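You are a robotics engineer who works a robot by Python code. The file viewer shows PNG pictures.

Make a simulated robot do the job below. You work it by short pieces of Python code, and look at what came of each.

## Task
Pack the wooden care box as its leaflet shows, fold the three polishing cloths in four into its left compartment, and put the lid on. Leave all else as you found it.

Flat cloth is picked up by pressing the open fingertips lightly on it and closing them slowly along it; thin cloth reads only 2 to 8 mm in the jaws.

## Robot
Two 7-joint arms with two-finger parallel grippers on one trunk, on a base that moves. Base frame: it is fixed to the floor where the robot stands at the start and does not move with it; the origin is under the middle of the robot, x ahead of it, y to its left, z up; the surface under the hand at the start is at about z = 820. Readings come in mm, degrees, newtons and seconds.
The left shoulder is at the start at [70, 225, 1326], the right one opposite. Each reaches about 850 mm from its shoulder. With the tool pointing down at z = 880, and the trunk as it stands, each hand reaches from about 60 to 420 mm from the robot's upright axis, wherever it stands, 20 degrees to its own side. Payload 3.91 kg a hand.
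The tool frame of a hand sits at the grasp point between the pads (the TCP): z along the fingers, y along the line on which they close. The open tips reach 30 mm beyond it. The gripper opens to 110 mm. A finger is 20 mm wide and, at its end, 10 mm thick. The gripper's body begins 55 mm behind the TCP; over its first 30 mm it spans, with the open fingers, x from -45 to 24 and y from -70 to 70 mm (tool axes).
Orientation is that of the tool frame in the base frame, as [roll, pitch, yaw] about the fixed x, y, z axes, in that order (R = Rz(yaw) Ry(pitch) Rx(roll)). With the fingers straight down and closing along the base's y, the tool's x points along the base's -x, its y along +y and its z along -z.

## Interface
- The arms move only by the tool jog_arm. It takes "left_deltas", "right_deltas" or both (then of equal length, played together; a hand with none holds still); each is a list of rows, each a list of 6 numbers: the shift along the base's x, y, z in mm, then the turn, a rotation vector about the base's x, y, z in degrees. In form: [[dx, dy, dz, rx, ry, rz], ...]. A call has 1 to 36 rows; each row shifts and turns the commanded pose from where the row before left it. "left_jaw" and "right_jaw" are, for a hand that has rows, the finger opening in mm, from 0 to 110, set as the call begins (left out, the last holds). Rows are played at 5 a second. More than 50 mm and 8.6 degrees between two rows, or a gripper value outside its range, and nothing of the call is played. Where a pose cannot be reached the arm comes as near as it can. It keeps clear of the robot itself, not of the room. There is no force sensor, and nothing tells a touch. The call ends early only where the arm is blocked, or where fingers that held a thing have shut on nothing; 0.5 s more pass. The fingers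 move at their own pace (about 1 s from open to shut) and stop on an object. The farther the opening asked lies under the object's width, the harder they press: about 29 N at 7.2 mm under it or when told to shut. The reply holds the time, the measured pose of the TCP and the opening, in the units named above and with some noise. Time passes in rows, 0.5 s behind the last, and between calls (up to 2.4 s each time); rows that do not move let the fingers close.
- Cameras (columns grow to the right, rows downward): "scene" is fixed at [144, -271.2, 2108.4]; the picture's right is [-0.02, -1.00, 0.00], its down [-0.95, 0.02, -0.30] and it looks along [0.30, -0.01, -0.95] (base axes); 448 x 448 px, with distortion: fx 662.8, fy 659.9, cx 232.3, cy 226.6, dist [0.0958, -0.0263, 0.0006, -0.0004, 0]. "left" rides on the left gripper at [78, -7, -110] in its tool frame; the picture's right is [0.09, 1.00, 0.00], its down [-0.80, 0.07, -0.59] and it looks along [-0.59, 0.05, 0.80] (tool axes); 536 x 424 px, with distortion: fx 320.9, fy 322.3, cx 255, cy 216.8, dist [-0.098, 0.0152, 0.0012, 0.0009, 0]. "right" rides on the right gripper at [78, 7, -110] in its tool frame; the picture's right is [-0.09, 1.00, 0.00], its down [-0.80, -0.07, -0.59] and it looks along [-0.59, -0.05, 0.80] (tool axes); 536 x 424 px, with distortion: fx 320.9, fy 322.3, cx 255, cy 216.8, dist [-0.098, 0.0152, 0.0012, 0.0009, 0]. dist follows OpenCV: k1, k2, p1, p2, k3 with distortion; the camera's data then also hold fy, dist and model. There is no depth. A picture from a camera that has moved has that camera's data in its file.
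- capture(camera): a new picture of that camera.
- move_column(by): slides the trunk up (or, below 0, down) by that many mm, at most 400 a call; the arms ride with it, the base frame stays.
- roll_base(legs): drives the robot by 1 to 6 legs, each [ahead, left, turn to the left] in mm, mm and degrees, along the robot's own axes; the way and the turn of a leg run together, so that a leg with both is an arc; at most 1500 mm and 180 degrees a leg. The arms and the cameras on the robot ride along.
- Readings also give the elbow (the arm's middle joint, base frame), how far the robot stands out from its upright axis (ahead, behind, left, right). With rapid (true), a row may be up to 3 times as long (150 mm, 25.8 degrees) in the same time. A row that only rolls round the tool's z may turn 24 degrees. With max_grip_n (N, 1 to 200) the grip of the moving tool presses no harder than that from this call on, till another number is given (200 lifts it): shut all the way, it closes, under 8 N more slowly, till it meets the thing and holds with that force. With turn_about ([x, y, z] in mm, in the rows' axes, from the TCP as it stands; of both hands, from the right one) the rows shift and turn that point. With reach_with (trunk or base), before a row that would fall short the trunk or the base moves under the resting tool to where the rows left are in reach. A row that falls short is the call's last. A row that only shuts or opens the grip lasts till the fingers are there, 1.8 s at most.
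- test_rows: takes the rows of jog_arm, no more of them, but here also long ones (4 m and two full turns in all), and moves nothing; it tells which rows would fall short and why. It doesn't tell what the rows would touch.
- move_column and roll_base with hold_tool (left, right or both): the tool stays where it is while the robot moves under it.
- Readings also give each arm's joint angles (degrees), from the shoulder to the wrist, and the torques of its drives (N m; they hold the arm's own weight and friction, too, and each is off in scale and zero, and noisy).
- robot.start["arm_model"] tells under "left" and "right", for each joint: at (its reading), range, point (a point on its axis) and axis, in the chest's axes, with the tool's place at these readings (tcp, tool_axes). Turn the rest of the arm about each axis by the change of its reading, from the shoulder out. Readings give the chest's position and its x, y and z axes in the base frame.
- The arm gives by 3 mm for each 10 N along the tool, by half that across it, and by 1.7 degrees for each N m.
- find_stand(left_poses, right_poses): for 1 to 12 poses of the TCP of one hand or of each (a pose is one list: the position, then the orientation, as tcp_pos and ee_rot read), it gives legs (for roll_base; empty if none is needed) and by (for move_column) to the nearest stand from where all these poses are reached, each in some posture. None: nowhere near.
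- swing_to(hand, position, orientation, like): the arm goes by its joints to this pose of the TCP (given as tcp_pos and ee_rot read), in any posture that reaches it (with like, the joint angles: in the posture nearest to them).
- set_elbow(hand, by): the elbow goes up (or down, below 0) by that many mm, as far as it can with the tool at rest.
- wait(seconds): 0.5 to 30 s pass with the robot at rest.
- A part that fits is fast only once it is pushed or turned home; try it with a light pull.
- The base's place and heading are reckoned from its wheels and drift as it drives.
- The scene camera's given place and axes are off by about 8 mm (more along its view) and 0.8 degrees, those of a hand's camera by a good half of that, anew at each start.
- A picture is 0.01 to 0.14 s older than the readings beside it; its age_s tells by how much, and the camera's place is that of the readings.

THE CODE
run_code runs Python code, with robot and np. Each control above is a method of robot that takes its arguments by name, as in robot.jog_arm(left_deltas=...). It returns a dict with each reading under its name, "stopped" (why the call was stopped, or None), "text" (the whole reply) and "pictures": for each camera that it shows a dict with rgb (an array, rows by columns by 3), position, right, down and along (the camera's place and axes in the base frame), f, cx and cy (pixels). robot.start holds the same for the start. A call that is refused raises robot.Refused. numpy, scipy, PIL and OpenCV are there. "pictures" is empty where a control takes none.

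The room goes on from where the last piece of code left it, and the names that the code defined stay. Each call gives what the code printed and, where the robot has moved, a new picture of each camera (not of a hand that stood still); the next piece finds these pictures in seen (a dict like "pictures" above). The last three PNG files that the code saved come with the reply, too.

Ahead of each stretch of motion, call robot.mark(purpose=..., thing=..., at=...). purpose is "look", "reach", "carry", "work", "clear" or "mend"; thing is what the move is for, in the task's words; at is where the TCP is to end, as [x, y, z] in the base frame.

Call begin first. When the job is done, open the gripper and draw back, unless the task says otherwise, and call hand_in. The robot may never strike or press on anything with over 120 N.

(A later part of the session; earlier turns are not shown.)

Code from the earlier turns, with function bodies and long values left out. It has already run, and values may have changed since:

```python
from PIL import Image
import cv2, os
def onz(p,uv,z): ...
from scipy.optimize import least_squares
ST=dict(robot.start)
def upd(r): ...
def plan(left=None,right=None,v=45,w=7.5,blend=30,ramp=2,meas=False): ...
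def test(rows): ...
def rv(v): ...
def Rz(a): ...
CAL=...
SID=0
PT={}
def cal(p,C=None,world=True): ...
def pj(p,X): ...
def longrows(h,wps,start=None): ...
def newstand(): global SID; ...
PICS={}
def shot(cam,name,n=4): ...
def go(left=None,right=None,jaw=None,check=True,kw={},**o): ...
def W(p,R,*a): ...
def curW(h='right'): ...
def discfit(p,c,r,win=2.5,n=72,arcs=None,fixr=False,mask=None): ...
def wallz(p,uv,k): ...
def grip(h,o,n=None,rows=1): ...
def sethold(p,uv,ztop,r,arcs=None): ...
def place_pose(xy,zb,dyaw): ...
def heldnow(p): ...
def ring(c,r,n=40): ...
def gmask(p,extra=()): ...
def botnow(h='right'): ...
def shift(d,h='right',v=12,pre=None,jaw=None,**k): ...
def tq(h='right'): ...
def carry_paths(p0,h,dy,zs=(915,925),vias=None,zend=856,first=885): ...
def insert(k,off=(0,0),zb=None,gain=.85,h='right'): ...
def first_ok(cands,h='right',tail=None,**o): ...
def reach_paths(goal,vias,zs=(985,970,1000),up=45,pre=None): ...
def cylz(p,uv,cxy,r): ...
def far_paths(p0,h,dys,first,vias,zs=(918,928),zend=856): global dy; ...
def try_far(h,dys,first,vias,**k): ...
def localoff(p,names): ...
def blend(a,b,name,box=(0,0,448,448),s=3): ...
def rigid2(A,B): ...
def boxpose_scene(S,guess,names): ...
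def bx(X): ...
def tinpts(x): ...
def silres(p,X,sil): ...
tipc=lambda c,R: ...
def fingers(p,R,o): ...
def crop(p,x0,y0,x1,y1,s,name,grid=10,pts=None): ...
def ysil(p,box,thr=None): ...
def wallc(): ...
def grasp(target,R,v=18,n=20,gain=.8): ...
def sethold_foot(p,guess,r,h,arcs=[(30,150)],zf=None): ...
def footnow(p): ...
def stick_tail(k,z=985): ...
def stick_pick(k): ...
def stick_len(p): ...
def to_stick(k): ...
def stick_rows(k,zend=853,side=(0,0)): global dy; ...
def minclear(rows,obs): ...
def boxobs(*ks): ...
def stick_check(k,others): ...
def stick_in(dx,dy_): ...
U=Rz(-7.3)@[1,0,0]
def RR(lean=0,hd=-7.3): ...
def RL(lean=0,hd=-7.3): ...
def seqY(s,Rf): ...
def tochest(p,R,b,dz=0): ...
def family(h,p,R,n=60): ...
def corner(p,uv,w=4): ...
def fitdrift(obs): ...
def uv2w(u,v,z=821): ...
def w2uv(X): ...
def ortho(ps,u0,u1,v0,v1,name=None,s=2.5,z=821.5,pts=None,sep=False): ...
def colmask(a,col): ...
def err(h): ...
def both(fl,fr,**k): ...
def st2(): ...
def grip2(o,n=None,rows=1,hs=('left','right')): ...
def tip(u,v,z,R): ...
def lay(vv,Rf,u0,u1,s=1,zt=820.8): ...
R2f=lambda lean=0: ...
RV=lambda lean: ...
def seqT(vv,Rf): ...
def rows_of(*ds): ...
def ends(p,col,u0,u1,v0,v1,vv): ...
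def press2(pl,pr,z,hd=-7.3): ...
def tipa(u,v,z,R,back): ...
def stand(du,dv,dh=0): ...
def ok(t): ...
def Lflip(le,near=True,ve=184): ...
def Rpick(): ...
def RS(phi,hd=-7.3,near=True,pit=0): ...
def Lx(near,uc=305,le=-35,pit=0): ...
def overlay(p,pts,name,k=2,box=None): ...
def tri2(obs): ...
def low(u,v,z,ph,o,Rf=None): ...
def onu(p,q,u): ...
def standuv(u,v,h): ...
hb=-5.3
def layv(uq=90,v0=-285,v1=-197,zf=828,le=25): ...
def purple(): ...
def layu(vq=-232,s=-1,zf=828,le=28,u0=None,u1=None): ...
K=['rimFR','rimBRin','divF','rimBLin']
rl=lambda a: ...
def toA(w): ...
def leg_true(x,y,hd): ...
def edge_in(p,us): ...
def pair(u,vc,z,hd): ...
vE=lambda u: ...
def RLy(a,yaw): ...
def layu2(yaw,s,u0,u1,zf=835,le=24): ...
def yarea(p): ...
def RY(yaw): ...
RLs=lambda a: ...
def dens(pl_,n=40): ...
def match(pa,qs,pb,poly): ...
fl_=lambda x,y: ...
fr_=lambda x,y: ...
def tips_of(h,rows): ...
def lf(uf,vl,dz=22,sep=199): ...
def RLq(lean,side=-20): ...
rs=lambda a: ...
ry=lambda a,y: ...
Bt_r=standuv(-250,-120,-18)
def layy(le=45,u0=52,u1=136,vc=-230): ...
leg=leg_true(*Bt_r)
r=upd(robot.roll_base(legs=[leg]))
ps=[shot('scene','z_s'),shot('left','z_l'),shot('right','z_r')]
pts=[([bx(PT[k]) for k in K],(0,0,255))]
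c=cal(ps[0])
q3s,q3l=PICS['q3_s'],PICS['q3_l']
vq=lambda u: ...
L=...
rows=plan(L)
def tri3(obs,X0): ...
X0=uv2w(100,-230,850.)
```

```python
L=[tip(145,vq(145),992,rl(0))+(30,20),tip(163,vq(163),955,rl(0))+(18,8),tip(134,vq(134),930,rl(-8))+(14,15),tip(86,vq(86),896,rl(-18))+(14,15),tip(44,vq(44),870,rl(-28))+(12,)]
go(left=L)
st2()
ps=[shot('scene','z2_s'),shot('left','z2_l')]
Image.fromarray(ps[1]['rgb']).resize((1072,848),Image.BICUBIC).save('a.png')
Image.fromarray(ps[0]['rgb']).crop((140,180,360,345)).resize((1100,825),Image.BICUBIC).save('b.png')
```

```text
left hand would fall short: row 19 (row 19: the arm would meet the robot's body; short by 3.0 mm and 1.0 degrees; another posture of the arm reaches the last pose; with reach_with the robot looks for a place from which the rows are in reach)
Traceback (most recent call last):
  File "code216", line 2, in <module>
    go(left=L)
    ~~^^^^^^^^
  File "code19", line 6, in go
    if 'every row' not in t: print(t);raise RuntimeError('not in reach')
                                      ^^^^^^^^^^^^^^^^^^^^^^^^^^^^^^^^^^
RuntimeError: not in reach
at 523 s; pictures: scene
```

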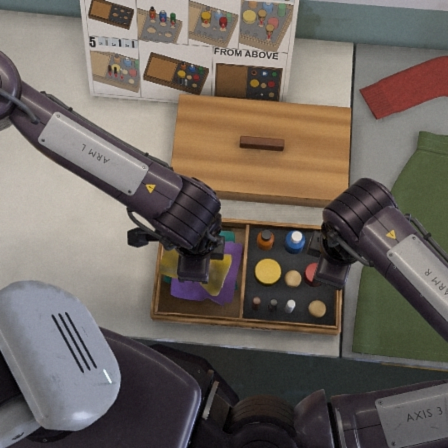

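```python
rq=lambda a,s=5: rv(Rz(hb)@[0,1,0]*a)@rv(Rz(hb)@[-1,0,0]*s)@RL(0,hb)
vq=lambda u:-242+7*(u+5)/187
L=[tip(145,vq(145),992,rq(0))+(30,20),tip(163,vq(163),955,rq(0))+(18,8),tip(134,vq(134),930,rq(-8))+(14,15),tip(86,vq(86),896,rq(-18))+(14,15),tip(45,vq(45),870,rq(-27))+(12,)]
W2=[tip(22,vq(22),892,rq(-22)),tip(20,-220,940,rq(-8))]
t=robot.test_rows(left_deltas=longrows('left',[w[:2] for w in L]+W2))['text'];print(t[:200]);assert ok(t)
go(left=L)
st2()
ps=[shot('scene','z2_s'),shot('left','z2_l')]
Image.fromarray(ps[1]['rgb']).resize((1072,848),Image.BICUBIC).save('a.png')
Image.fromarray(ps[0]['rgb']).crop((140,180,360,345)).resize((1100,825),Image.BICUBIC).save('b.png')
```

```text
every row is in reach
left uv [  30.5 -240.6] z 896.2 err [-1.2 -2.5 -0.4] open 3.5 tq [11.09, 0.02, 6.07, 1.65, -0.71, -0.14]
right uv [  79.1 -455.8] z 1037.6 err [-1.  -2.7 -0.9] open 40.0 tq [11.84, -2.11, 6.47, -0.05, -0.2, 0.14]
at 527 s; pictures: scene, left, a.png, b.png
```

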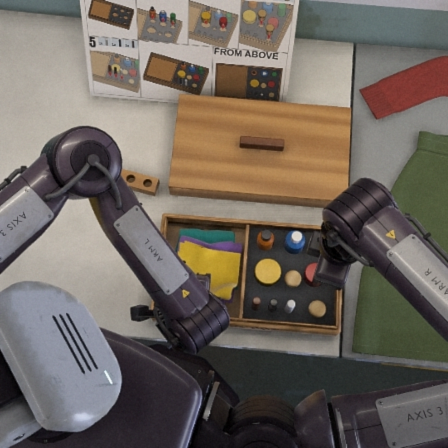

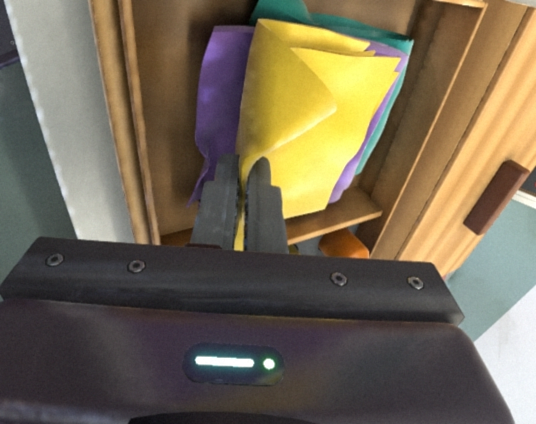

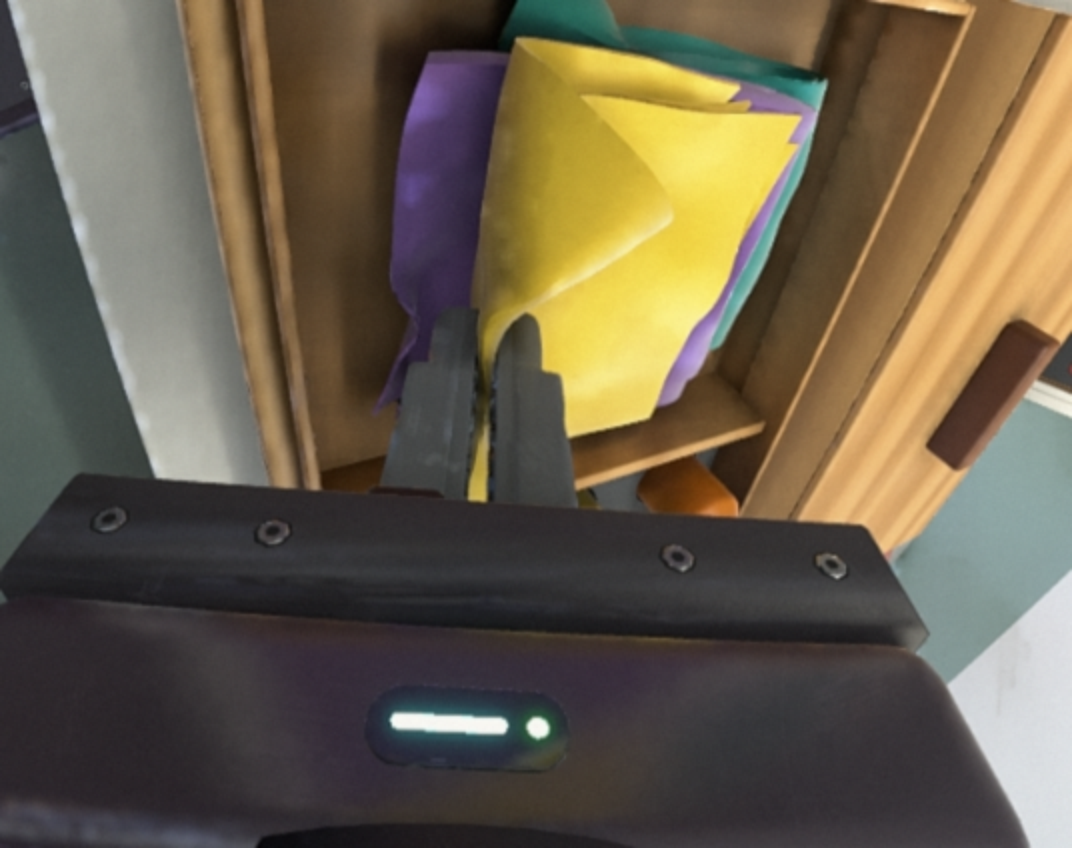

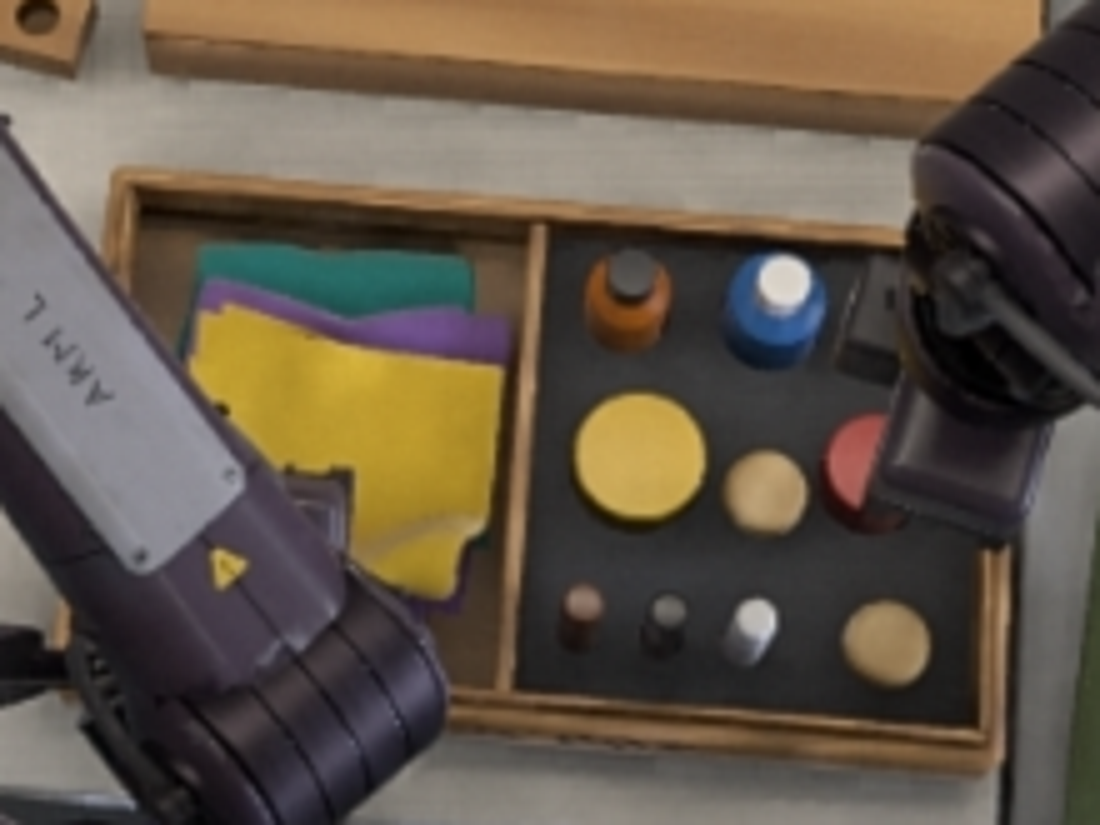

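```python
robot.mark(purpose='clear',thing='yellow polishing cloth',at=np.round(uv2w(40,-200,1000)).tolist())
grip('left',18)
go(left=[tip(26,vq(26),879,rq(-23))+(10,6),tip(18,vq(18)+4,905,rq(-14))+(18,12),tip(45,-205,965,rq(0,2))+(28,)],ramp=1)
ps=[shot('scene','z3_s'),shot('left','z3_l')]
Image.fromarray(ps[1]['rgb']).resize((1072,848),Image.BICUBIC).save('a.png')
Image.fromarray(ps[0]['rgb']).crop((140,180,360,345)).resize((1100,825),Image.BICUBIC).save('b.png')
```

```text
at 530 s; pictures: scene, left, a.png, b.png
```

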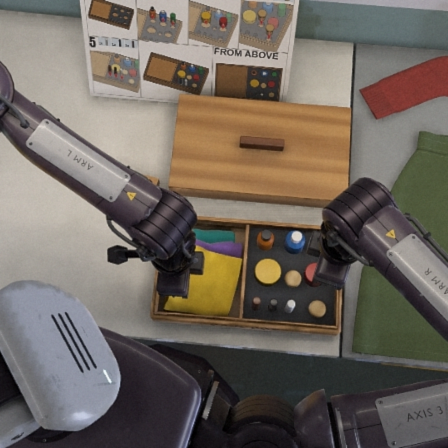

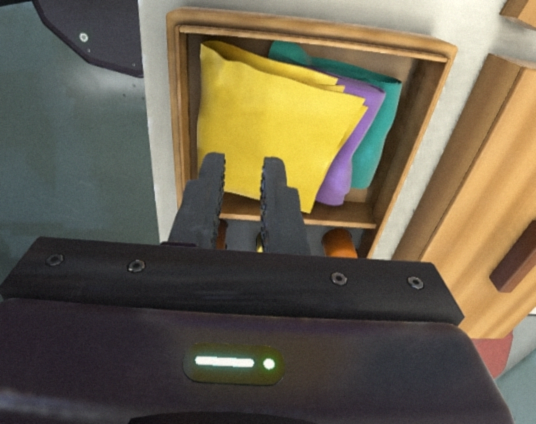

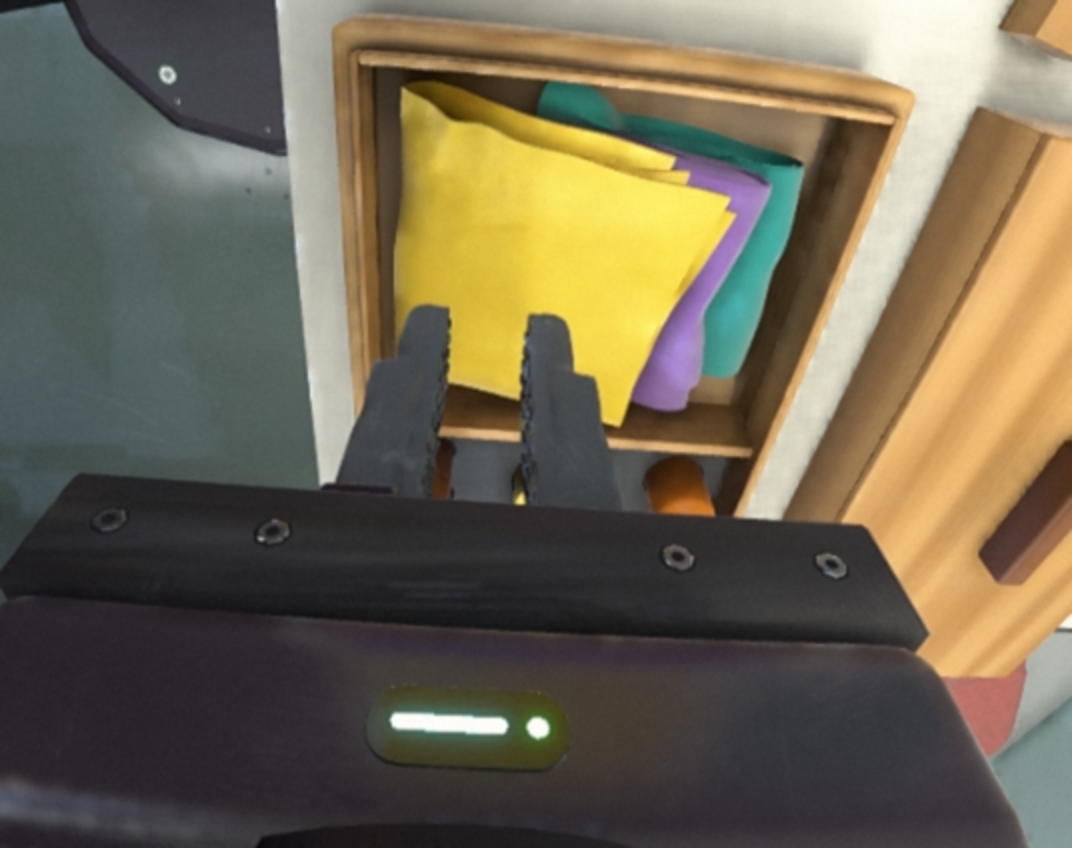

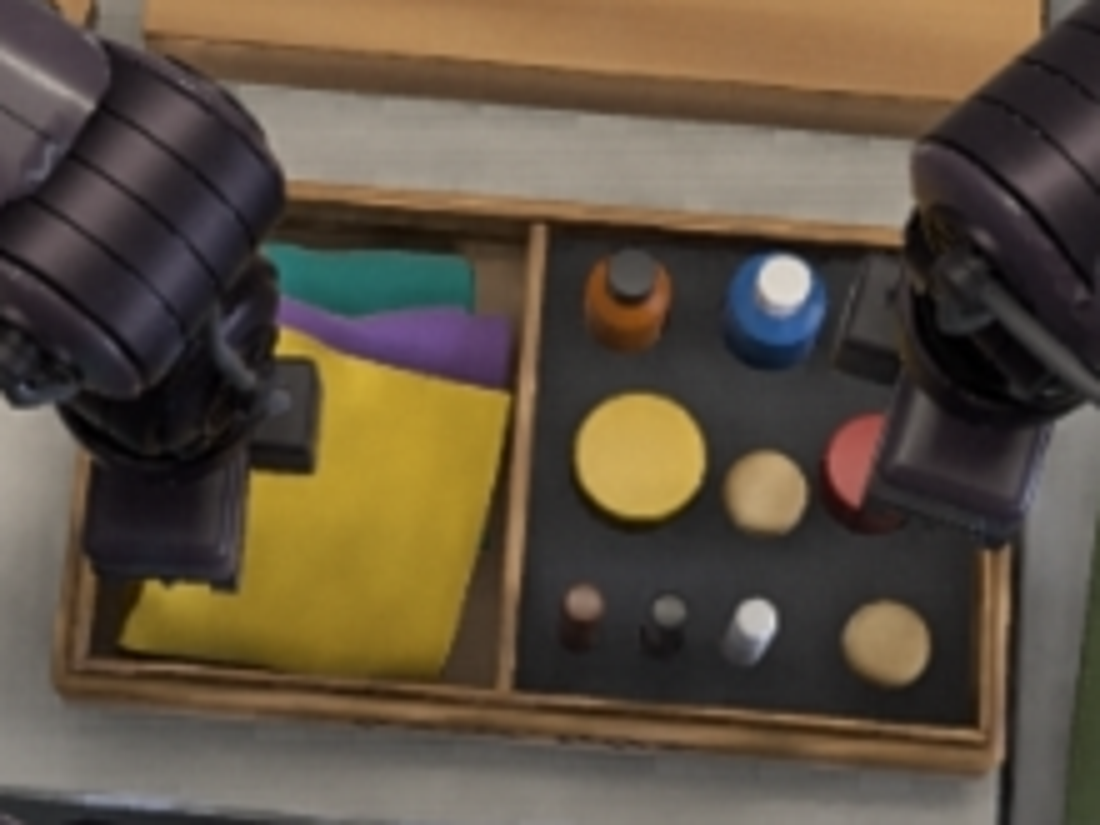

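```python
ps=shot('scene','lid_s',6);pl=shot('left','lid_l');pr=shot('right','lid_r')
Image.fromarray(ps['rgb']).resize((1344,1344),Image.BICUBIC).save('a.png')
Image.fromarray(pl['rgb']).resize((1072,848),Image.BICUBIC).save('b.png')
Image.fromarray(pr['rgb']).resize((1072,848),Image.BICUBIC).save('c.png')
print({k:ST[k] for k in ST})
print(PT['lidFR'],PT['lidFL'])
```

```text
{'stopped': None, 'text': 'time_s: 0.0\nleft_tcp_pos: [441.6, -42.8, 945.3]\nleft_ee_rot: [179.9, -0.1, 180.0]\nleft_opening: 109.9\nleft_joint angles: [17.4, -6.3, -42.6, 90.3, 22.9, -108.6, 20.7]\nleft_joint torques: [10.52, -6.85, 1.17, 8.01, -0.01, 0.02, 0.02]\nleft_elbow: [173.0, 179.0, 1047.0]\nright_tcp_pos: [343.3, -509.2, 1074.7]\nright_ee_rot: [179.9, -0.1, 179.9]\nright_opening: 109.9\nright_joint angles: [7.8, 115.9, -27.0, 109.7, -64.1, 18.0, 106.0]\nright_joint torques: [6.81, 14.16, 5.93, -2.58, -0.13, 0.06, -0.05]\nright_elbow: [71.0, -499.0, 1450.0]\ntrunk travel left (down, up): [-821.0, 119.0]\nrobot x, y, heading: [3.9, 3.0, 0.2]\nstands out: [490.0, 260.0, 280.0, 580.0]\nchest position: [3.8, -3.3, 1325.9]\nchest axes: [[1.0, 0.0, -0.0029], [0.0, 1.0, 0.0025], [0.0029, -0.0025, 1.0]]', 'time_s': 530.4, 'left_tcp_pos': [417.6, -213.1, 994.3], 'left_ee_rot': [179.9, 2.2, 84.9], 'left_opening': 18.4, 'left_joint angles': [96.6, 7.4, -108.5, 116.1, -69.4, -3.1, 120.2], 'left_joint torques': [12.0, 0.38, 7.18, -0.31, 0.06, 0.03, 0.03], 'left_elbow': [560.0, 28.0, 1353.0], 'right_tcp_pos': [422.0, -464.7, 1038.1], 'right_ee_rot': [-179.9, 0.0, -108.7], 'right_opening': 40.0, 'right_joint angles': [110.5, 63.2, -118.2, 122.7, -76.9, 2.2, 58.2], 'right_joint torques': [11.45, -2.55, 6.1, -0.27, -0.11, 0.03, -0.07], 'right_elbow': [187.0, -617.9, 1368.0], 'trunk travel left (down, up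)': [-818.0, 122.0], 'robot x, y, heading': [131.1, -92.7, -18.2], 'stands out': [450.0, 260.0, 320.0, 560.0], 'chest position': [137.3, -94.2, 1324.1], 'chest axes': [[0.9507, -0.3101, -0.0037], [0.3101, 0.9507, 0.0015], [0.003, -0.0026, 1.0]], 'pictures': {'scene': {'position': array([ 144. , -271.2, 2108.4]), 'right': array([-0., -1.,  0.]), 'down': array([-1. ,  0. , -0.3]), 'along': array([ 0.3, -0. , -1. ]), 'f': 662.8, 'cx': 232.3, 'cy': 226.6, 'fy': 659.9, 'dist': array([ 0.1, -0. ,  0. , -0. ,  0. ]), 'model': 'radial', 'age_s': 0.118, 'rgb': array([[[ 91, 106, 107],
        [ 91, 105, 105],
        [ 94, 105, 107],
        ...,
        [164, 158, 163],
        [165, 160, 164],
        [169, 164, 167]],

       [[ 91, 106, 106],
        [ 91, 104, 105],
        [ 90, 101, 103],
        ...,
        [162, 158, 163],
        [164, 160, 164],
        [166, 161, 165]],

       [[ 87, 100, 101],
        [ 89, 101, 103],
        [ 86, 100, 102],
        ...,
        [159, 156, 158],
        [160, 157, 159],
        [163, 157, 162]],

       ...,

       [[100, 104, 105],
        [ 99, 105, 108],
        [101, 107, 110],
        ...,
        [ 19,  15,  20],
        [ 15,  11,  16],
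        [ 22,  18,  22]],

       [[ 89,  92,  93],
        [ 88,  91,  92],
        [ 85,  89,  91],
        ...,
        [ 19,  17,  23],
        [ 15,  13,  18],
        [ 14,  11,  15]],

       [[ 72,  73,  75],
        [ 72,  73,  75],
        [ 69,  71,  75],
        ...,
        [ 18,  17,  22],
        [ 19,  16,  19],
        [  9,   5,   9]]], shape=(448, 448, 3), dtype=uint8)}, 'right': {'position': array([ 266. , -502.1, 1184.6]), 'right': array([0.1, 1. , 0. ]), 'down': array([ 0.8, -0.1,  0.6]), 'along': array([ 0.6, -0.1, -0.8]), 'f': 320.9, 'cx': 255.0, 'cy': 216.8, 'fy': 322.3, 'dist': array([-0.1,  0. ,  0. ,  0. ,  0. ]), 'model': 'radial', 'age_s': 0.039, 'rgb': array([[[ 49,  60,  64],
        [ 56,  67,  72],
        [ 61,  72,  77],
        ...,
        [ 95, 111, 112],
        [ 98, 113, 115],
        [ 98, 115, 117]],

       [[ 52,  62,  67],
        [ 56,  66,  71],
        [ 61,  71,  77],
        ...,
        [ 96, 111, 113],
        [ 97, 112, 114],
        [ 98, 114, 116]],

       [[ 65,  74,  79],
        [ 58,  68,  73],
        [ 60,  72,  77],
        ...,
        [ 95, 110, 112],
        [ 96, 112, 113],
        [ 98, 114, 115]],

       ...,

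       [[ 78,  74,  85],
        [ 77,  73,  83],
        [ 76,  71,  81],
        ...,
        [ 64,  59,  76],
        [ 65,  60,  77],
        [ 67,  62,  79]],

       [[ 77,  74,  84],
        [ 76,  72,  82],
        [ 75,  71,  81],
        ...,
        [ 63,  57,  74],
        [ 64,  60,  76],
        [ 69,  63,  80]],

       [[ 76,  72,  82],
        [ 75,  70,  80],
        [ 73,  68,  80],
        ...,
        [ 61,  56,  73],
        [ 66,  61,  78],
        [ 70,  63,  81]]], shape=(424, 536, 3), dtype=uint8)}, 'left': {'position': array([ 363.5,  -50.2, 1054.7]), 'right': array([-0.1,  1. ,  0. ]), 'down': array([0.8, 0.1, 0.6]), 'along': array([ 0.6,  0.1, -0.8]), 'f': 320.9, 'cx': 255.0, 'cy': 216.8, 'fy': 322.3, 'dist': array([-0.1,  0. ,  0. ,  0. ,  0. ]), 'model': 'radial', 'age_s': 0.038, 'rgb': array([[[154, 118,  81],
        [150, 115,  77],
        [150, 115,  77],
        ...,
        [ 95, 106, 104],
        [ 91, 103, 101],
        [ 88, 102,  96]],

       [[152, 115,  79],
        [153, 115,  80],
        [153, 118,  82],
        ...,
        [ 91, 103, 100],
        [ 92, 105, 100],
        [ 87, 103,  97]],

       [[154, 116,  80],
        [155, 119,  83],
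        [155, 121,  83],
        ...,
        [ 93, 104, 102],
        [ 93, 105, 102],
        [ 89, 103,  98]],

       ...,

       [[ 71,  64,  72],
        [ 69,  63,  70],
        [ 73,  66,  71],
        ...,
        [ 87, 105, 100],
        [ 92, 109, 104],
        [ 90, 107, 102]],

       [[ 80,  73,  81],
        [ 78,  72,  79],
        [ 82,  75,  81],
        ...,
        [ 90, 108, 103],
        [ 91, 109, 103],
        [ 86, 104,  97]],

       [[ 92,  82,  89],
        [ 88,  84,  88],
        [ 87,  80,  86],
        ...,
        [ 90, 107, 101],
        [ 92, 108, 101],
        [ 91, 108, 102]]], shape=(424, 536, 3), dtype=uint8)}}, 'arm_model': {'left': {'at': [17.36, -6.32, -42.57, 90.33, 22.87, -108.63, 20.72], 'range': [[-66.0, 170.0], [-23.0, 147.0], [-147.0, 147.0], [2.0, 144.0], [-84.0, 84.0], [-115.0, 115.0], [-172.0, 172.0]], 'point': [[66.2, 158.3, 0.0], [66.2, 228.3, -0.2], [93.1, 218.2, -85.5], [169.6, 181.1, -278.5], [368.9, -12.4, -212.0], [435.3, -37.4, -187.6], [435.6, -37.6, -242.6]], 'axis': [[0.0, -1.0, 0.0025], [0.9536, 0.0007, 0.3012], [-0.2994, 0.1124, 0.9475], [-0.6695, -0.7323, -0.1246], [-0.3032, 0.1163, 0.9458], [-0.3533, -0.9355, 0.0017], [-0.0047, 0.0036, 1.0]], 'slides': [False, False, False, False, False, False, False], 'tcp': [436.2, -38.1, -377.6], 'tool_axes': [[-1.0, -0.0006, -0.0047], [-0.0006, 1.0, -0.0036], [0.0047, -0.0036, -1.0]]}, 'right': {'at': [7.79, 115.88, -27.04, 109.72, -64.15, 18.04, 106.0], 'range': [[-66.0, 170.0], [-23.0, 147.0], [-147.0, 147.0], [2.0, 144.0], [-84.0, 84.0], [-115.0, 115.0], [-172.0, 172.0]], 'point': [[66.2, -151.7, 0.8], [66.2, -221.7, 0.9], [60.7, -302.6, 40.0], [66.8, -495.3, 125.7], [329.7, -480.6, 14.7], [336.4, -503.2, -56.5], [336.6, -503.4, -111.5]], 'axis': [[0.0, -1.0, 0.0025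], [-0.9904, -0.0003, -0.1384], [-0.0604, -0.8986, 0.4346], [0.3393, 0.391, 0.8556], [0.2599, -0.9131, 0.3142], [0.9615, 0.2746, 0.0029], [0.0041, -0.0038, -1.0]], 'slides': [False, False, False, False, False, False, False], 'tcp': [337.1, -503.9, -246.5], 'tool_axes': [[-1.0, 0.0011, -0.0041], [0.0011, 1.0, -0.0038], [0.0041, -0.0038, -1.0]]}}, "left joints allow a turn about the tool's z of": [290.0, -50.0], "right joints allow a turn about the tool's z of": [110.0, -230.0], 'stopped in row 9 (right hand)': 'the held thing left the tool; the commanded pose is now the measured one'}
[ 561.7 -527.5  869.1] [ 599.2 -170.4  869.3]
at 530 s; pictures: a.png, b.png, c.png
```

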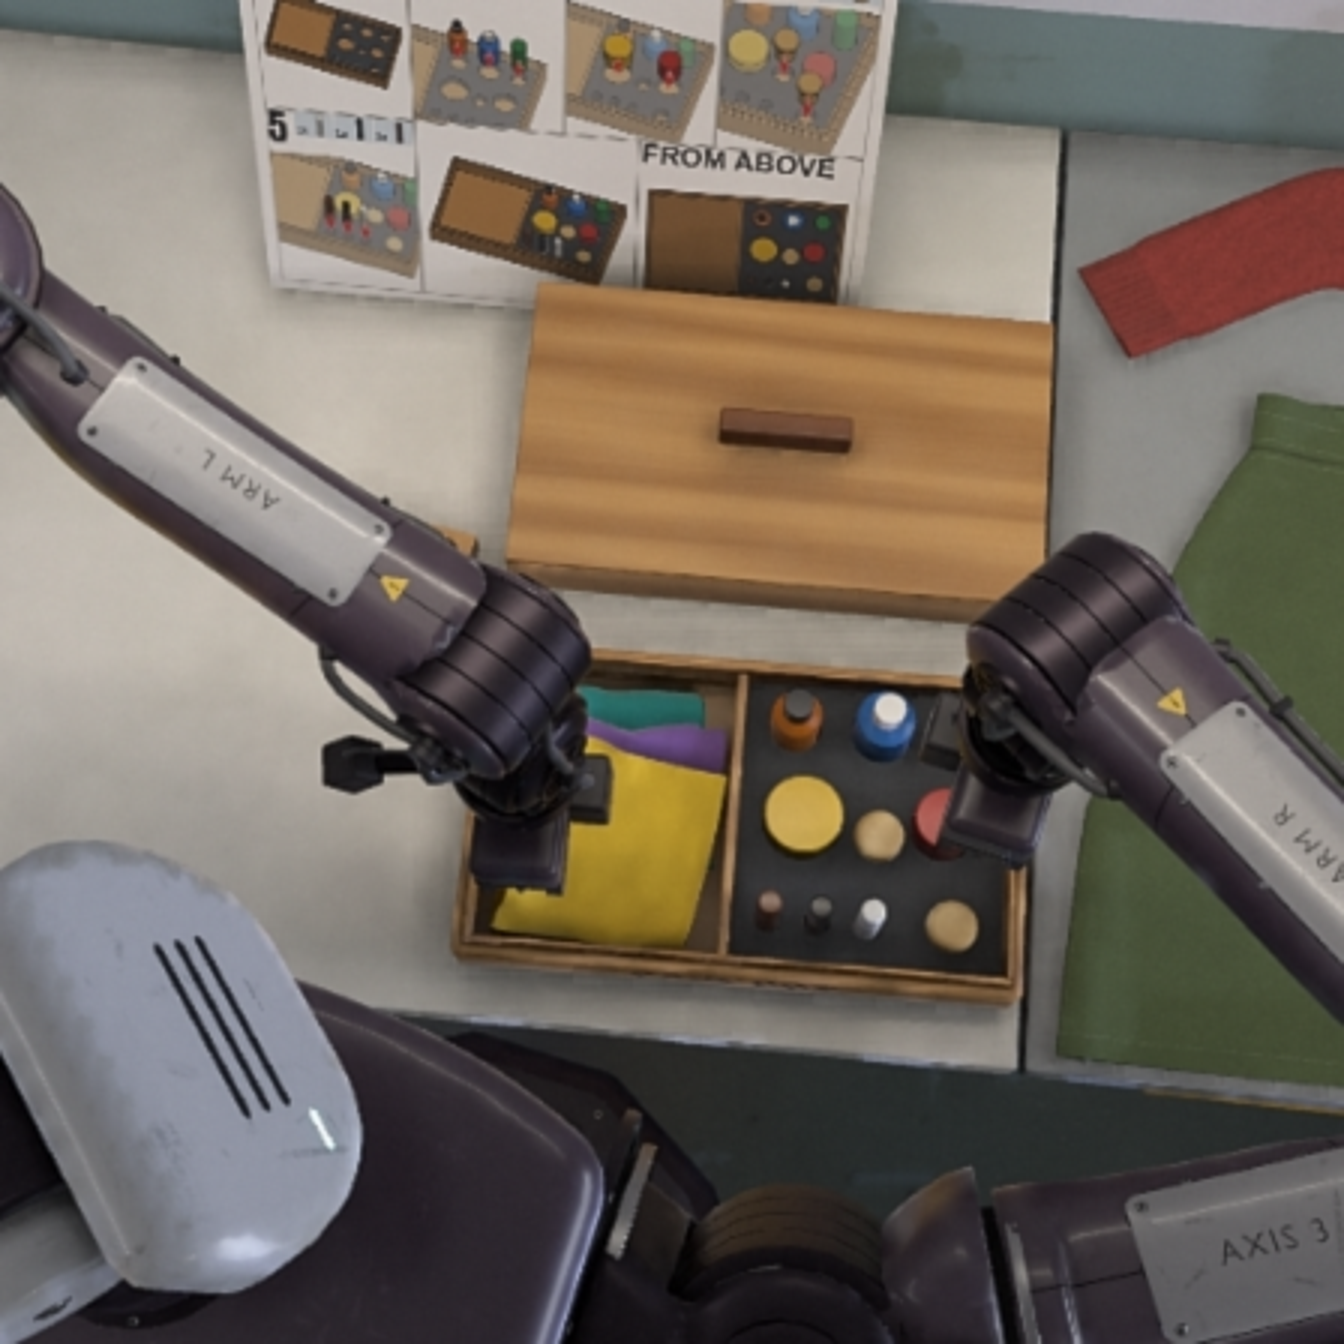

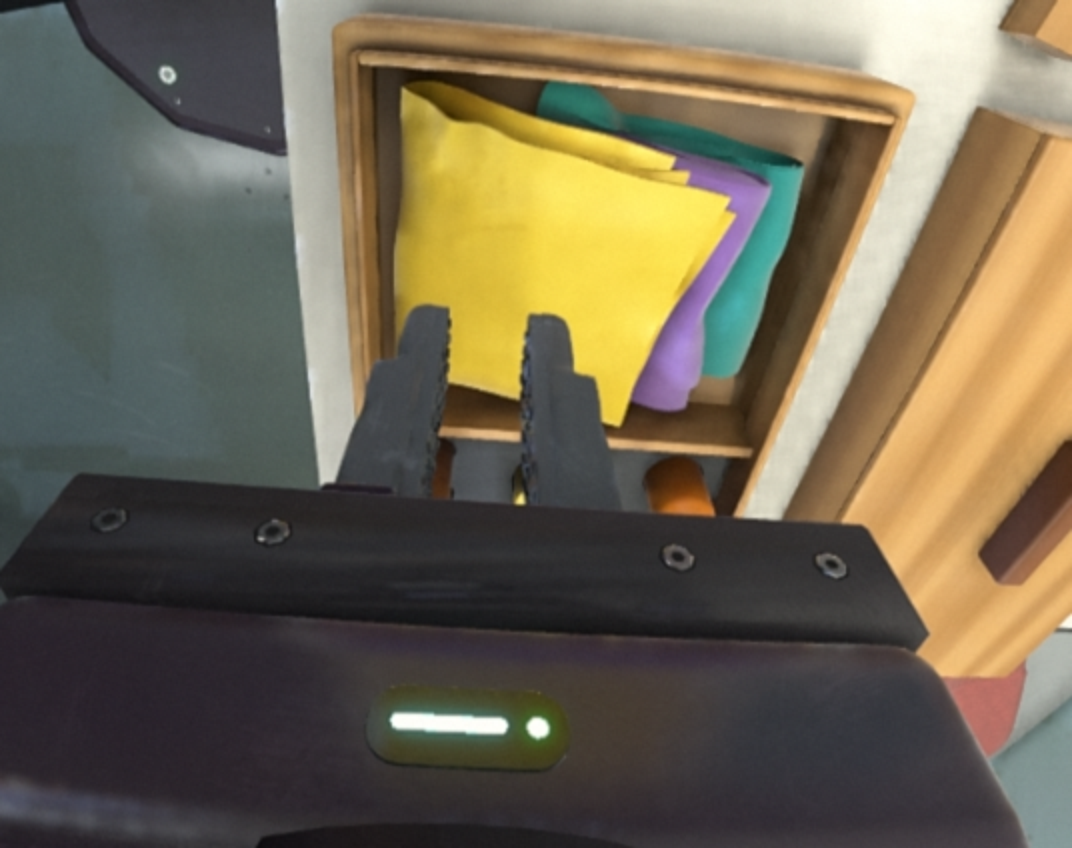

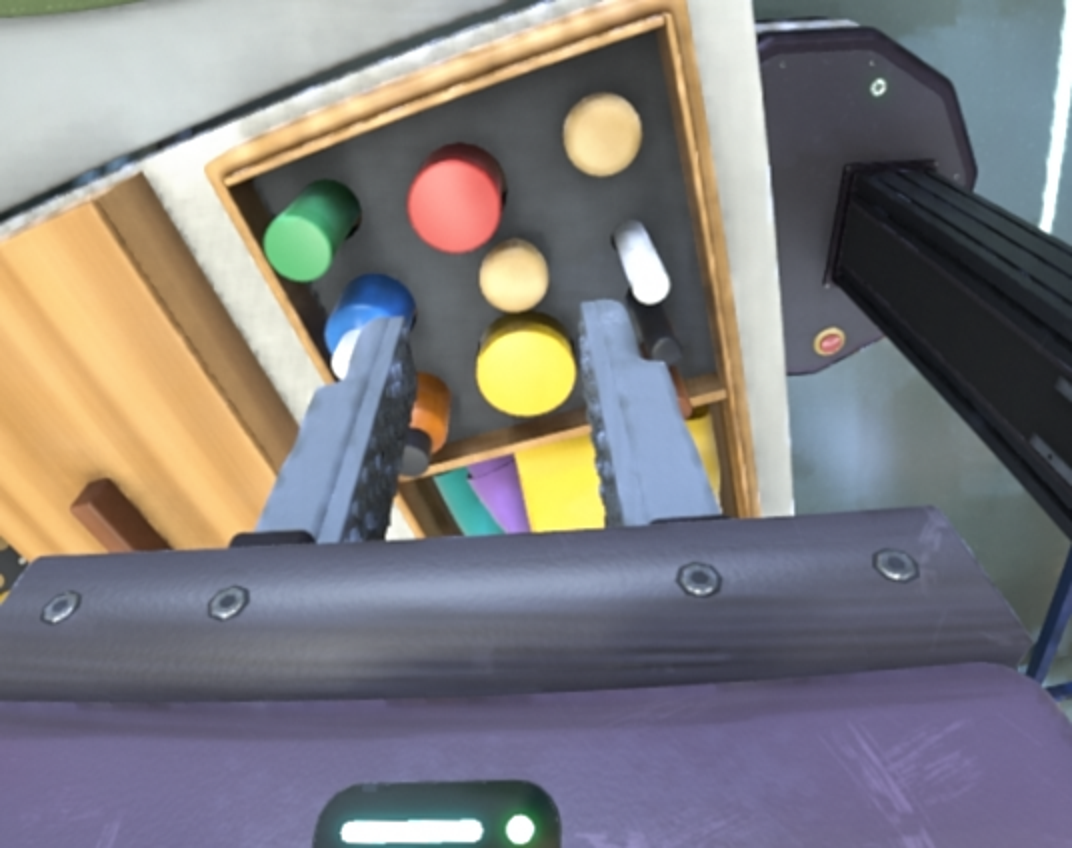

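```python
def zoom(p,x0,y0,x1,y1,k,name,step=10):
    im=np.array(Image.fromarray(p['rgb'][y0:y1,x0:x1]).resize(((x1-x0)*k,(y1-y0)*k),Image.BICUBIC))
    for x in range((x0//step+1)*step,x1,step):
        X=int((x-x0+.5)*k);cv2.line(im,(X,0),(X,8),(255,0,0),1);cv2.putText(im,str(x),(X-10,20),0,.38,(255,0,0),1)
    for y in range((y0//step+1)*step,y1,step):
        Y=int((y-y0+.5)*k);cv2.line(im,(0,Y),(8,Y),(255,0,0),1);cv2.putText(im,str(y),(10,Y+4),0,.38,(255,0,0),1)
    Image.fromarray(im).save(name)
zoom(ps,160,85,365,220,6,'a.png')
zoom(pl,390,0,536,345,4,'b.png')
zoom(pr,0,60,170,300,5,'c.png')
```

```text
at 530 s; pictures: a.png, b.png, c.png
```

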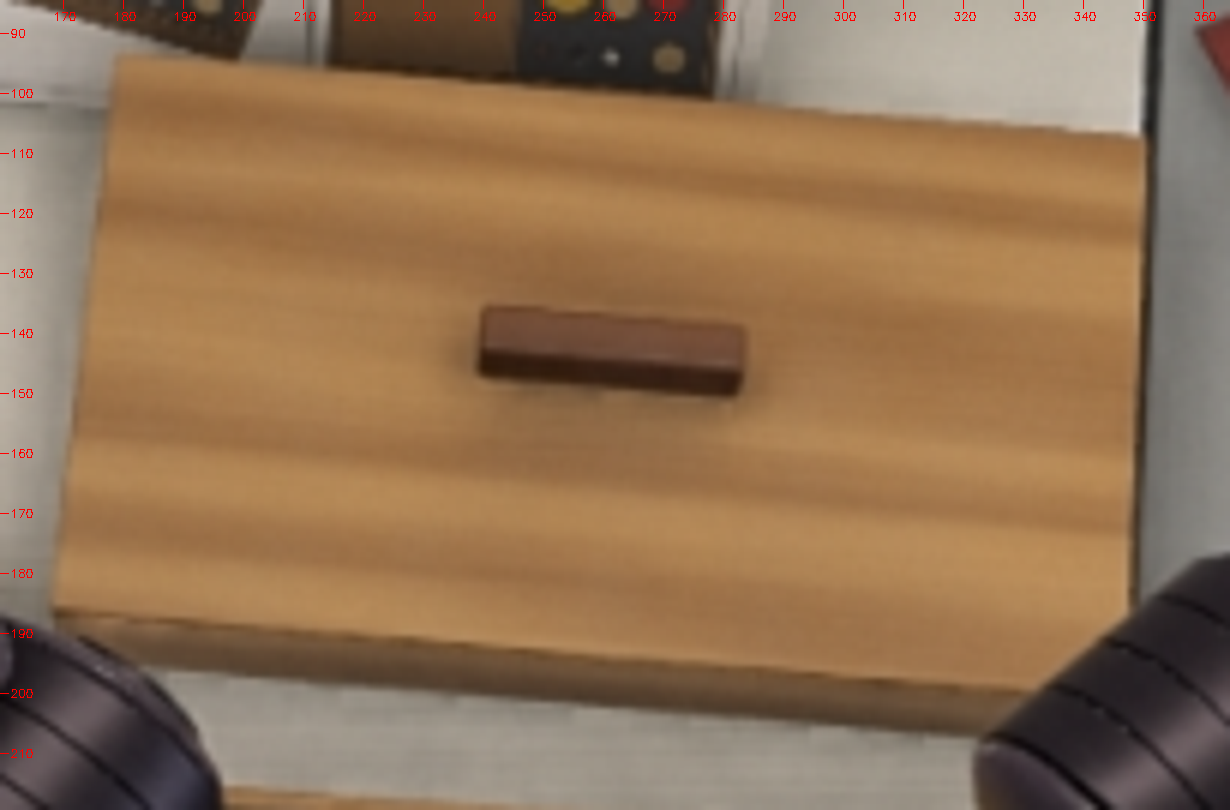

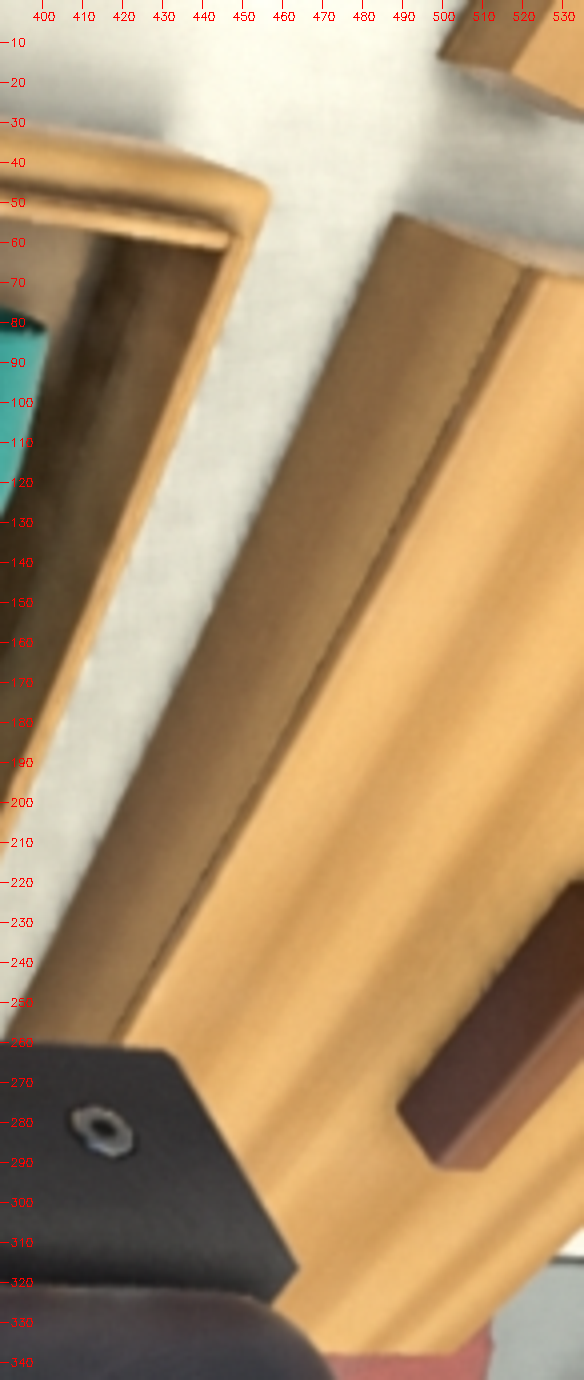

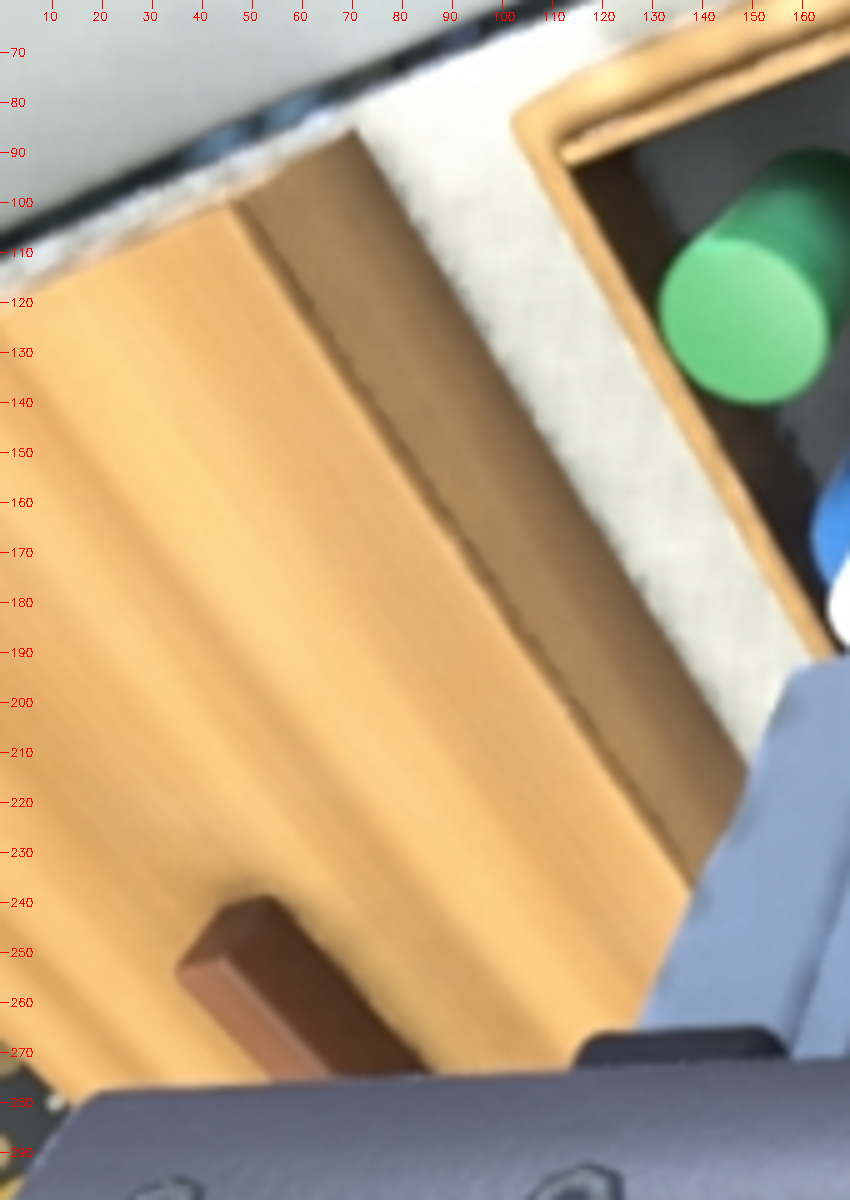

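```python
print('handle top front right',tri3([(ps,(283.2,146.0)),(pl,(499.3,291.2)),(pr,(44.6,251.3))],[690,-410,890]))
print('handle top back right',tri3([(ps,(283.7,138.8)),(pl,(511,292)),(pr,(34.6,253.2))],[700,-410,890]))
print('handle bot front right',tri3([(ps,(282.8,150.5)),(pl,(488.5,276.5)),(pr,(54.5,238.6))],[690,-410,868]))
print('lid top FL',tri3([(ps,(168,185.5)),(pl,(525,67))],[620,-180,868]))
for n,p,q,z in [('FLbot',pl,(488,52.5),820.8),('FRbot',pr,(70.5,85.3),820.8),('FRtop',pr,(44.5,101),868),('FLtop',pl,(525,67),868)]:
    X=onz(cal(p),q,z);print(n,np.round(w2uv(X),1),np.round(X,1))
for n,q in [('BL',(178.8,93.8)),('BR',(350.7,107.5)),('FL',(168,185.5))]:
    X=onz(cal(ps),q,868);print(n,np.round(w2uv(X),1),np.round(X,1))
for q in [(240,135.2),(283.7,138.8),(283.2,146),(239.3,142.4)]:
    X=onz(cal(ps),q,890);print(np.round(w2uv(X),1),np.round(X,1))
print(hb)
```

```text
handle top front right (array([ 350. , -366. ,  894.2]), array([ 1.8,  0.1,  0.1, -0.5,  0.3,  0.6]))
handle top back right (array([ 365.8, -366. ,  893.7]), array([ 2.1,  0.3, -0.3, -0.9, -0.1,  1.1]))
handle bot front right (array([ 349. , -366.1,  872.4]), array([ 1.3,  0.5,  0.3, -0.4,  0.1,  0.4]))
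lid top FL (array([ 243.4, -145.5,  873.5]), array([ 1.4,  1. ,  0.4, -0.3]))
FLbot [ 246.6 -146.6] [ 626.  -176.7  820.8]
FRbot [ 256.1 -505.1] [ 589.8 -533.6  820.8]
FRtop [ 258.  -504.8] [ 591.8 -533.4  868. ]
FLtop [ 247.9 -146.3] [ 627.3 -176.7  868. ]
BL [ 453.9 -135. ] [ 833.1 -191.6  868. ]
BR [ 466.2 -495.2] [ 799.5 -550.4  868. ]
FL [ 247.2 -141.7] [ 627.2 -172.   868. ]
[ 364.9 -273.4] [ 727.2 -317.5  890. ]
[ 367.7 -362. ] [ 718.7 -405.8  890. ]
[ 351.7 -362.5] [ 702.8 -404.2  890. ]
[ 348.9 -273.7] [ 711.3 -315.8  890. ]
-5.3
at 530 s; pictures: none, as the robot has not moved
```

```python
def mz(items,name,k=8,r=28):
    ims=[]
    for p,(x,y) in items:
        H,Wd=p['rgb'].shape[:2];x0=int(np.clip(x-r,0,Wd-2*r));y0=int(np.clip(y-r,0,H-2*r))
        zoom(p,x0,y0,x0+2*r,y0+2*r,k,'_t.png');ims.append(np.array(Image.open('_t.png')))
    n=3 if len(ims)>4 else 2
    while len(ims)%n: ims.append(ims[0]*0)
    Image.fromarray(np.vstack([np.hstack(ims[i:i+n]) for i in range(0,len(ims),n)])).save(name)
mz([(pl,(180,25)),(pl,(445,55)),(pl,(375,225)),(pr,(112,90)),(pr,(330,15)),(pr,(360,198))],'a.png')
import os;os.remove('_t.png')
hl=-5.7
R=RR(0,hl)
for dz in [0]:
    rows=plan(None,[tip(357,-322,960,R),tip(357,-322,874,R),tip(350,-322,975,R),tip(90,-322,975,R),tip(90,-322,915,R)])
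    print(test(rows)[:1500])
```

```text
every row is in reach
at 530 s; pictures: scene, a.png
```

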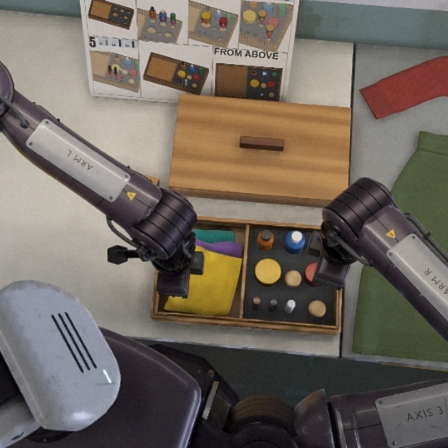

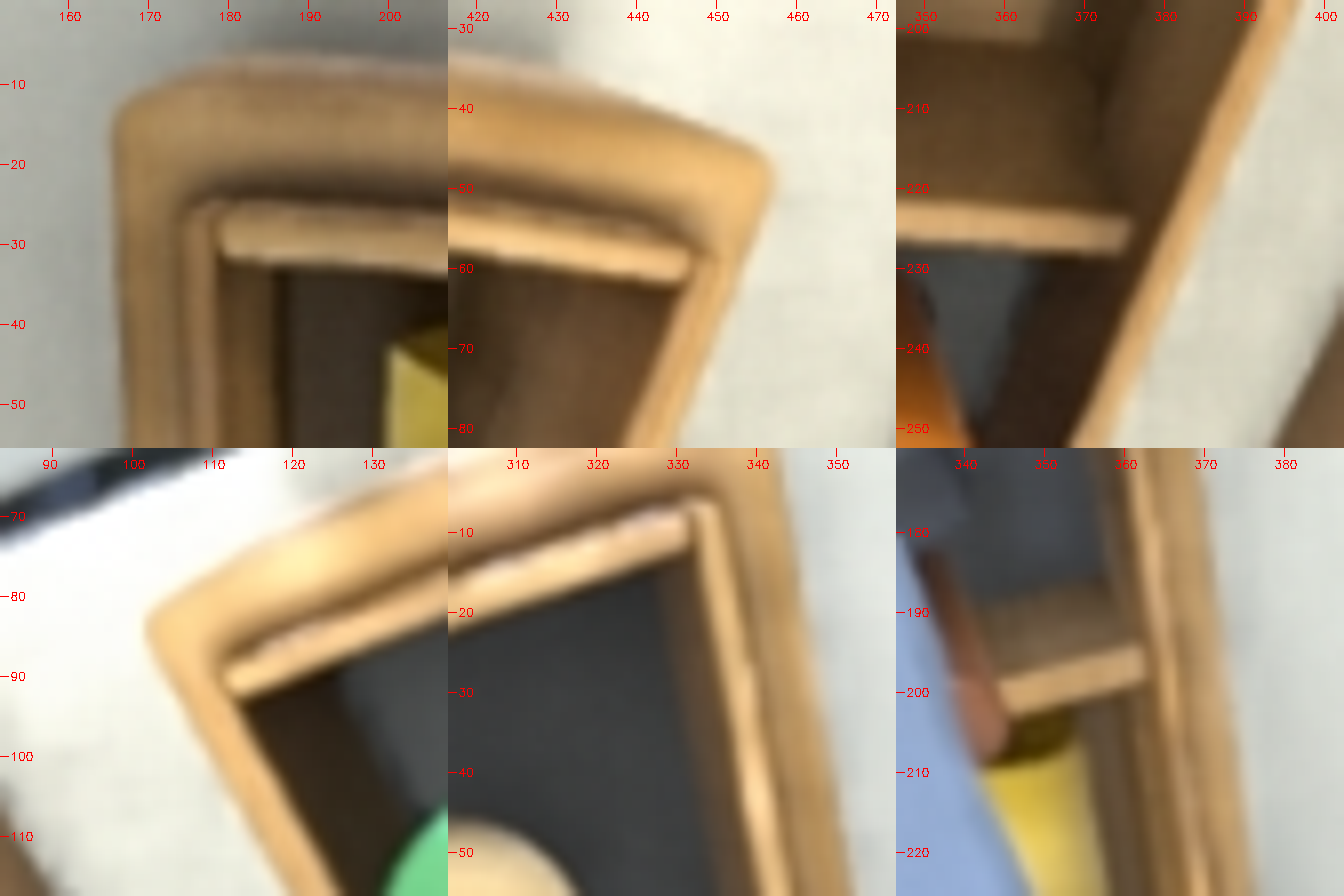

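```python
for z in (871,873):
    C4={n:w2uv(onz(cal(p),q,z)) for n,p,q in [('FL',pl,(179.2,31.5)),('BL',pl,(445.5,62)),('BR',pr,(112.8,92.7)),('FR',pr,(331.6,11.5))]}
    print(z,{k:np.round(v,1).tolist() for k,v in C4.items()},np.round(np.mean(list(C4.values()),0),1))
    for a,b in [('FL','BL'),('FR','BR'),('FL','FR'),('BL','BR')]:
        d=C4[b]-C4[a];print(a,b,round(np.linalg.norm(d),1),round(np.degrees(np.arctan2(d[1],d[0])),2))
print('hands only')
print(tri3([(pl,(499.3,291.2)),(pr,(44.6,251.3))],[690,-410,890]))
print(tri3([(pl,(511,292)),(pr,(34.6,253.2))],[700,-410,890]))
print(tri3([(pl,(488.5,276.5)),(pr,(54.5,238.6))],[690,-410,868]))
```

```text
871 {'FL': [-6.2, -159.6], 'BL': [182.3, -153.9], 'BR': [192.4, -490.9], 'FR': [3.8, -496.7]} [  93.1 -325.3]
FL BL 188.6 1.74
FR BR 188.7 1.76
FL FR 337.3 -88.29
BL BR 337.2 -88.28
873 {'FL': [-5.8, -159.3], 'BL': [181.1, -153.6], 'BR': [191.4, -491.2], 'FR': [4.2, -497.0]} [  92.7 -325.3]
FL BL 187.0 1.74
FR BR 187.3 1.76
FL FR 337.8 -88.3
BL BR 337.7 -88.25
hands only
(array([ 350.1, -366.7,  894.2]), array([-0.2, -0.1, -0.1,  0.2]))
(array([ 365.9, -366.8,  893.7]), array([-0.7, -0.5, -0.6,  0.7]))
(array([ 348.9, -366.6,  872.5]), array([-0.1, -0. , -0. ,  0.1]))
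at 530 s; pictures: none, as the robot has not moved
```

```python
BC=np.array([92.8,-325.3]);BY=1.745
def rect(c,yaw,a,b,z,n=1):
    e1=np.array([np.cos(np.radians(yaw)),np.sin(np.radians(yaw))]);e2=np.array([-e1[1],e1[0]])
    cs=[c+sa*a/2*e1+sb*b/2*e2 for sa,sb in[(-1,1),(1,1),(1,-1),(-1,-1)]]
    out=[]
    for i in range(4):
        for t in np.arange(n)/n: out.append(uv2w(*(cs[i]*(1-t)+cs[(i+1)%4]*t),z))
    return np.array(out)
def fake(h,pose):
    p=dict(PICS['lid_l' if h=='left' else 'lid_r']);p['tcp'],p['Rt']=pose[0],pose[1];return cal(p)
for tl,u,v,z in [(25,100,-70,945),(30,110,-75,940),(35,120,-80,940),(20,100,-60,950)]:
    Rl=rv(-U*tl)@RL(0,-5.5)
    pose=tip(u,v,z,Rl);c=fake('left',pose)
    print(tl,np.round(Rl[:,2],2),'cam',np.round(np.r_[w2uv(c['position']),c['position'][2]]))
    for zz in (865,880,931): print(zz,np.round(pj(c,rect(BC,BY,208,358.6,zz))[:2]).tolist())
    rows=plan([tip(60,-170,975,RL(0,-5.5)),pose],[tip(357,-322.8,925,RR(0,-5.75))])
    print(len(rows['left']),test(rows)[:600])
```

```text
25 [-0.1 -0.4 -0.9] cam [  97.   66. 1046.]
865 [[108.0, 137.0], [348.0, 158.0]]
880 [[103.0, 151.0], [349.0, 172.0]]
931 [[84.0, 203.0], [355.0, 226.0]]
10 every row is in reach
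30 [-0.1 -0.5 -0.9] cam [ 107.   70. 1029.]
865 [[92.0, 125.0], [341.0, 147.0]]
880 [[87.0, 140.0], [342.0, 162.0]]
931 [[68.0, 196.0], [346.0, 220.0]]
10 every row is in reach
35 [-0.1 -0.6 -0.8] cam [ 117.   72. 1016.]
865 [[77.0, 109.0], [334.0, 132.0]]
880 [[72.0, 125.0], [334.0, 148.0]]
931 [[54.0, 184.0], [335.0, 209.0]]
10 every row is in reach
20 [-0.  -0.3 -0.9] cam [  97.   67. 1062.]
865 [[112.0, 153.0], [341.0, 172.0]]
880 [[107.0, 165.0], [343.0, 185.0]]
931 [[88.0, 214.0], [350.0, 235.0]]
10 every row is in reach
at 530 s; pictures: scene
```

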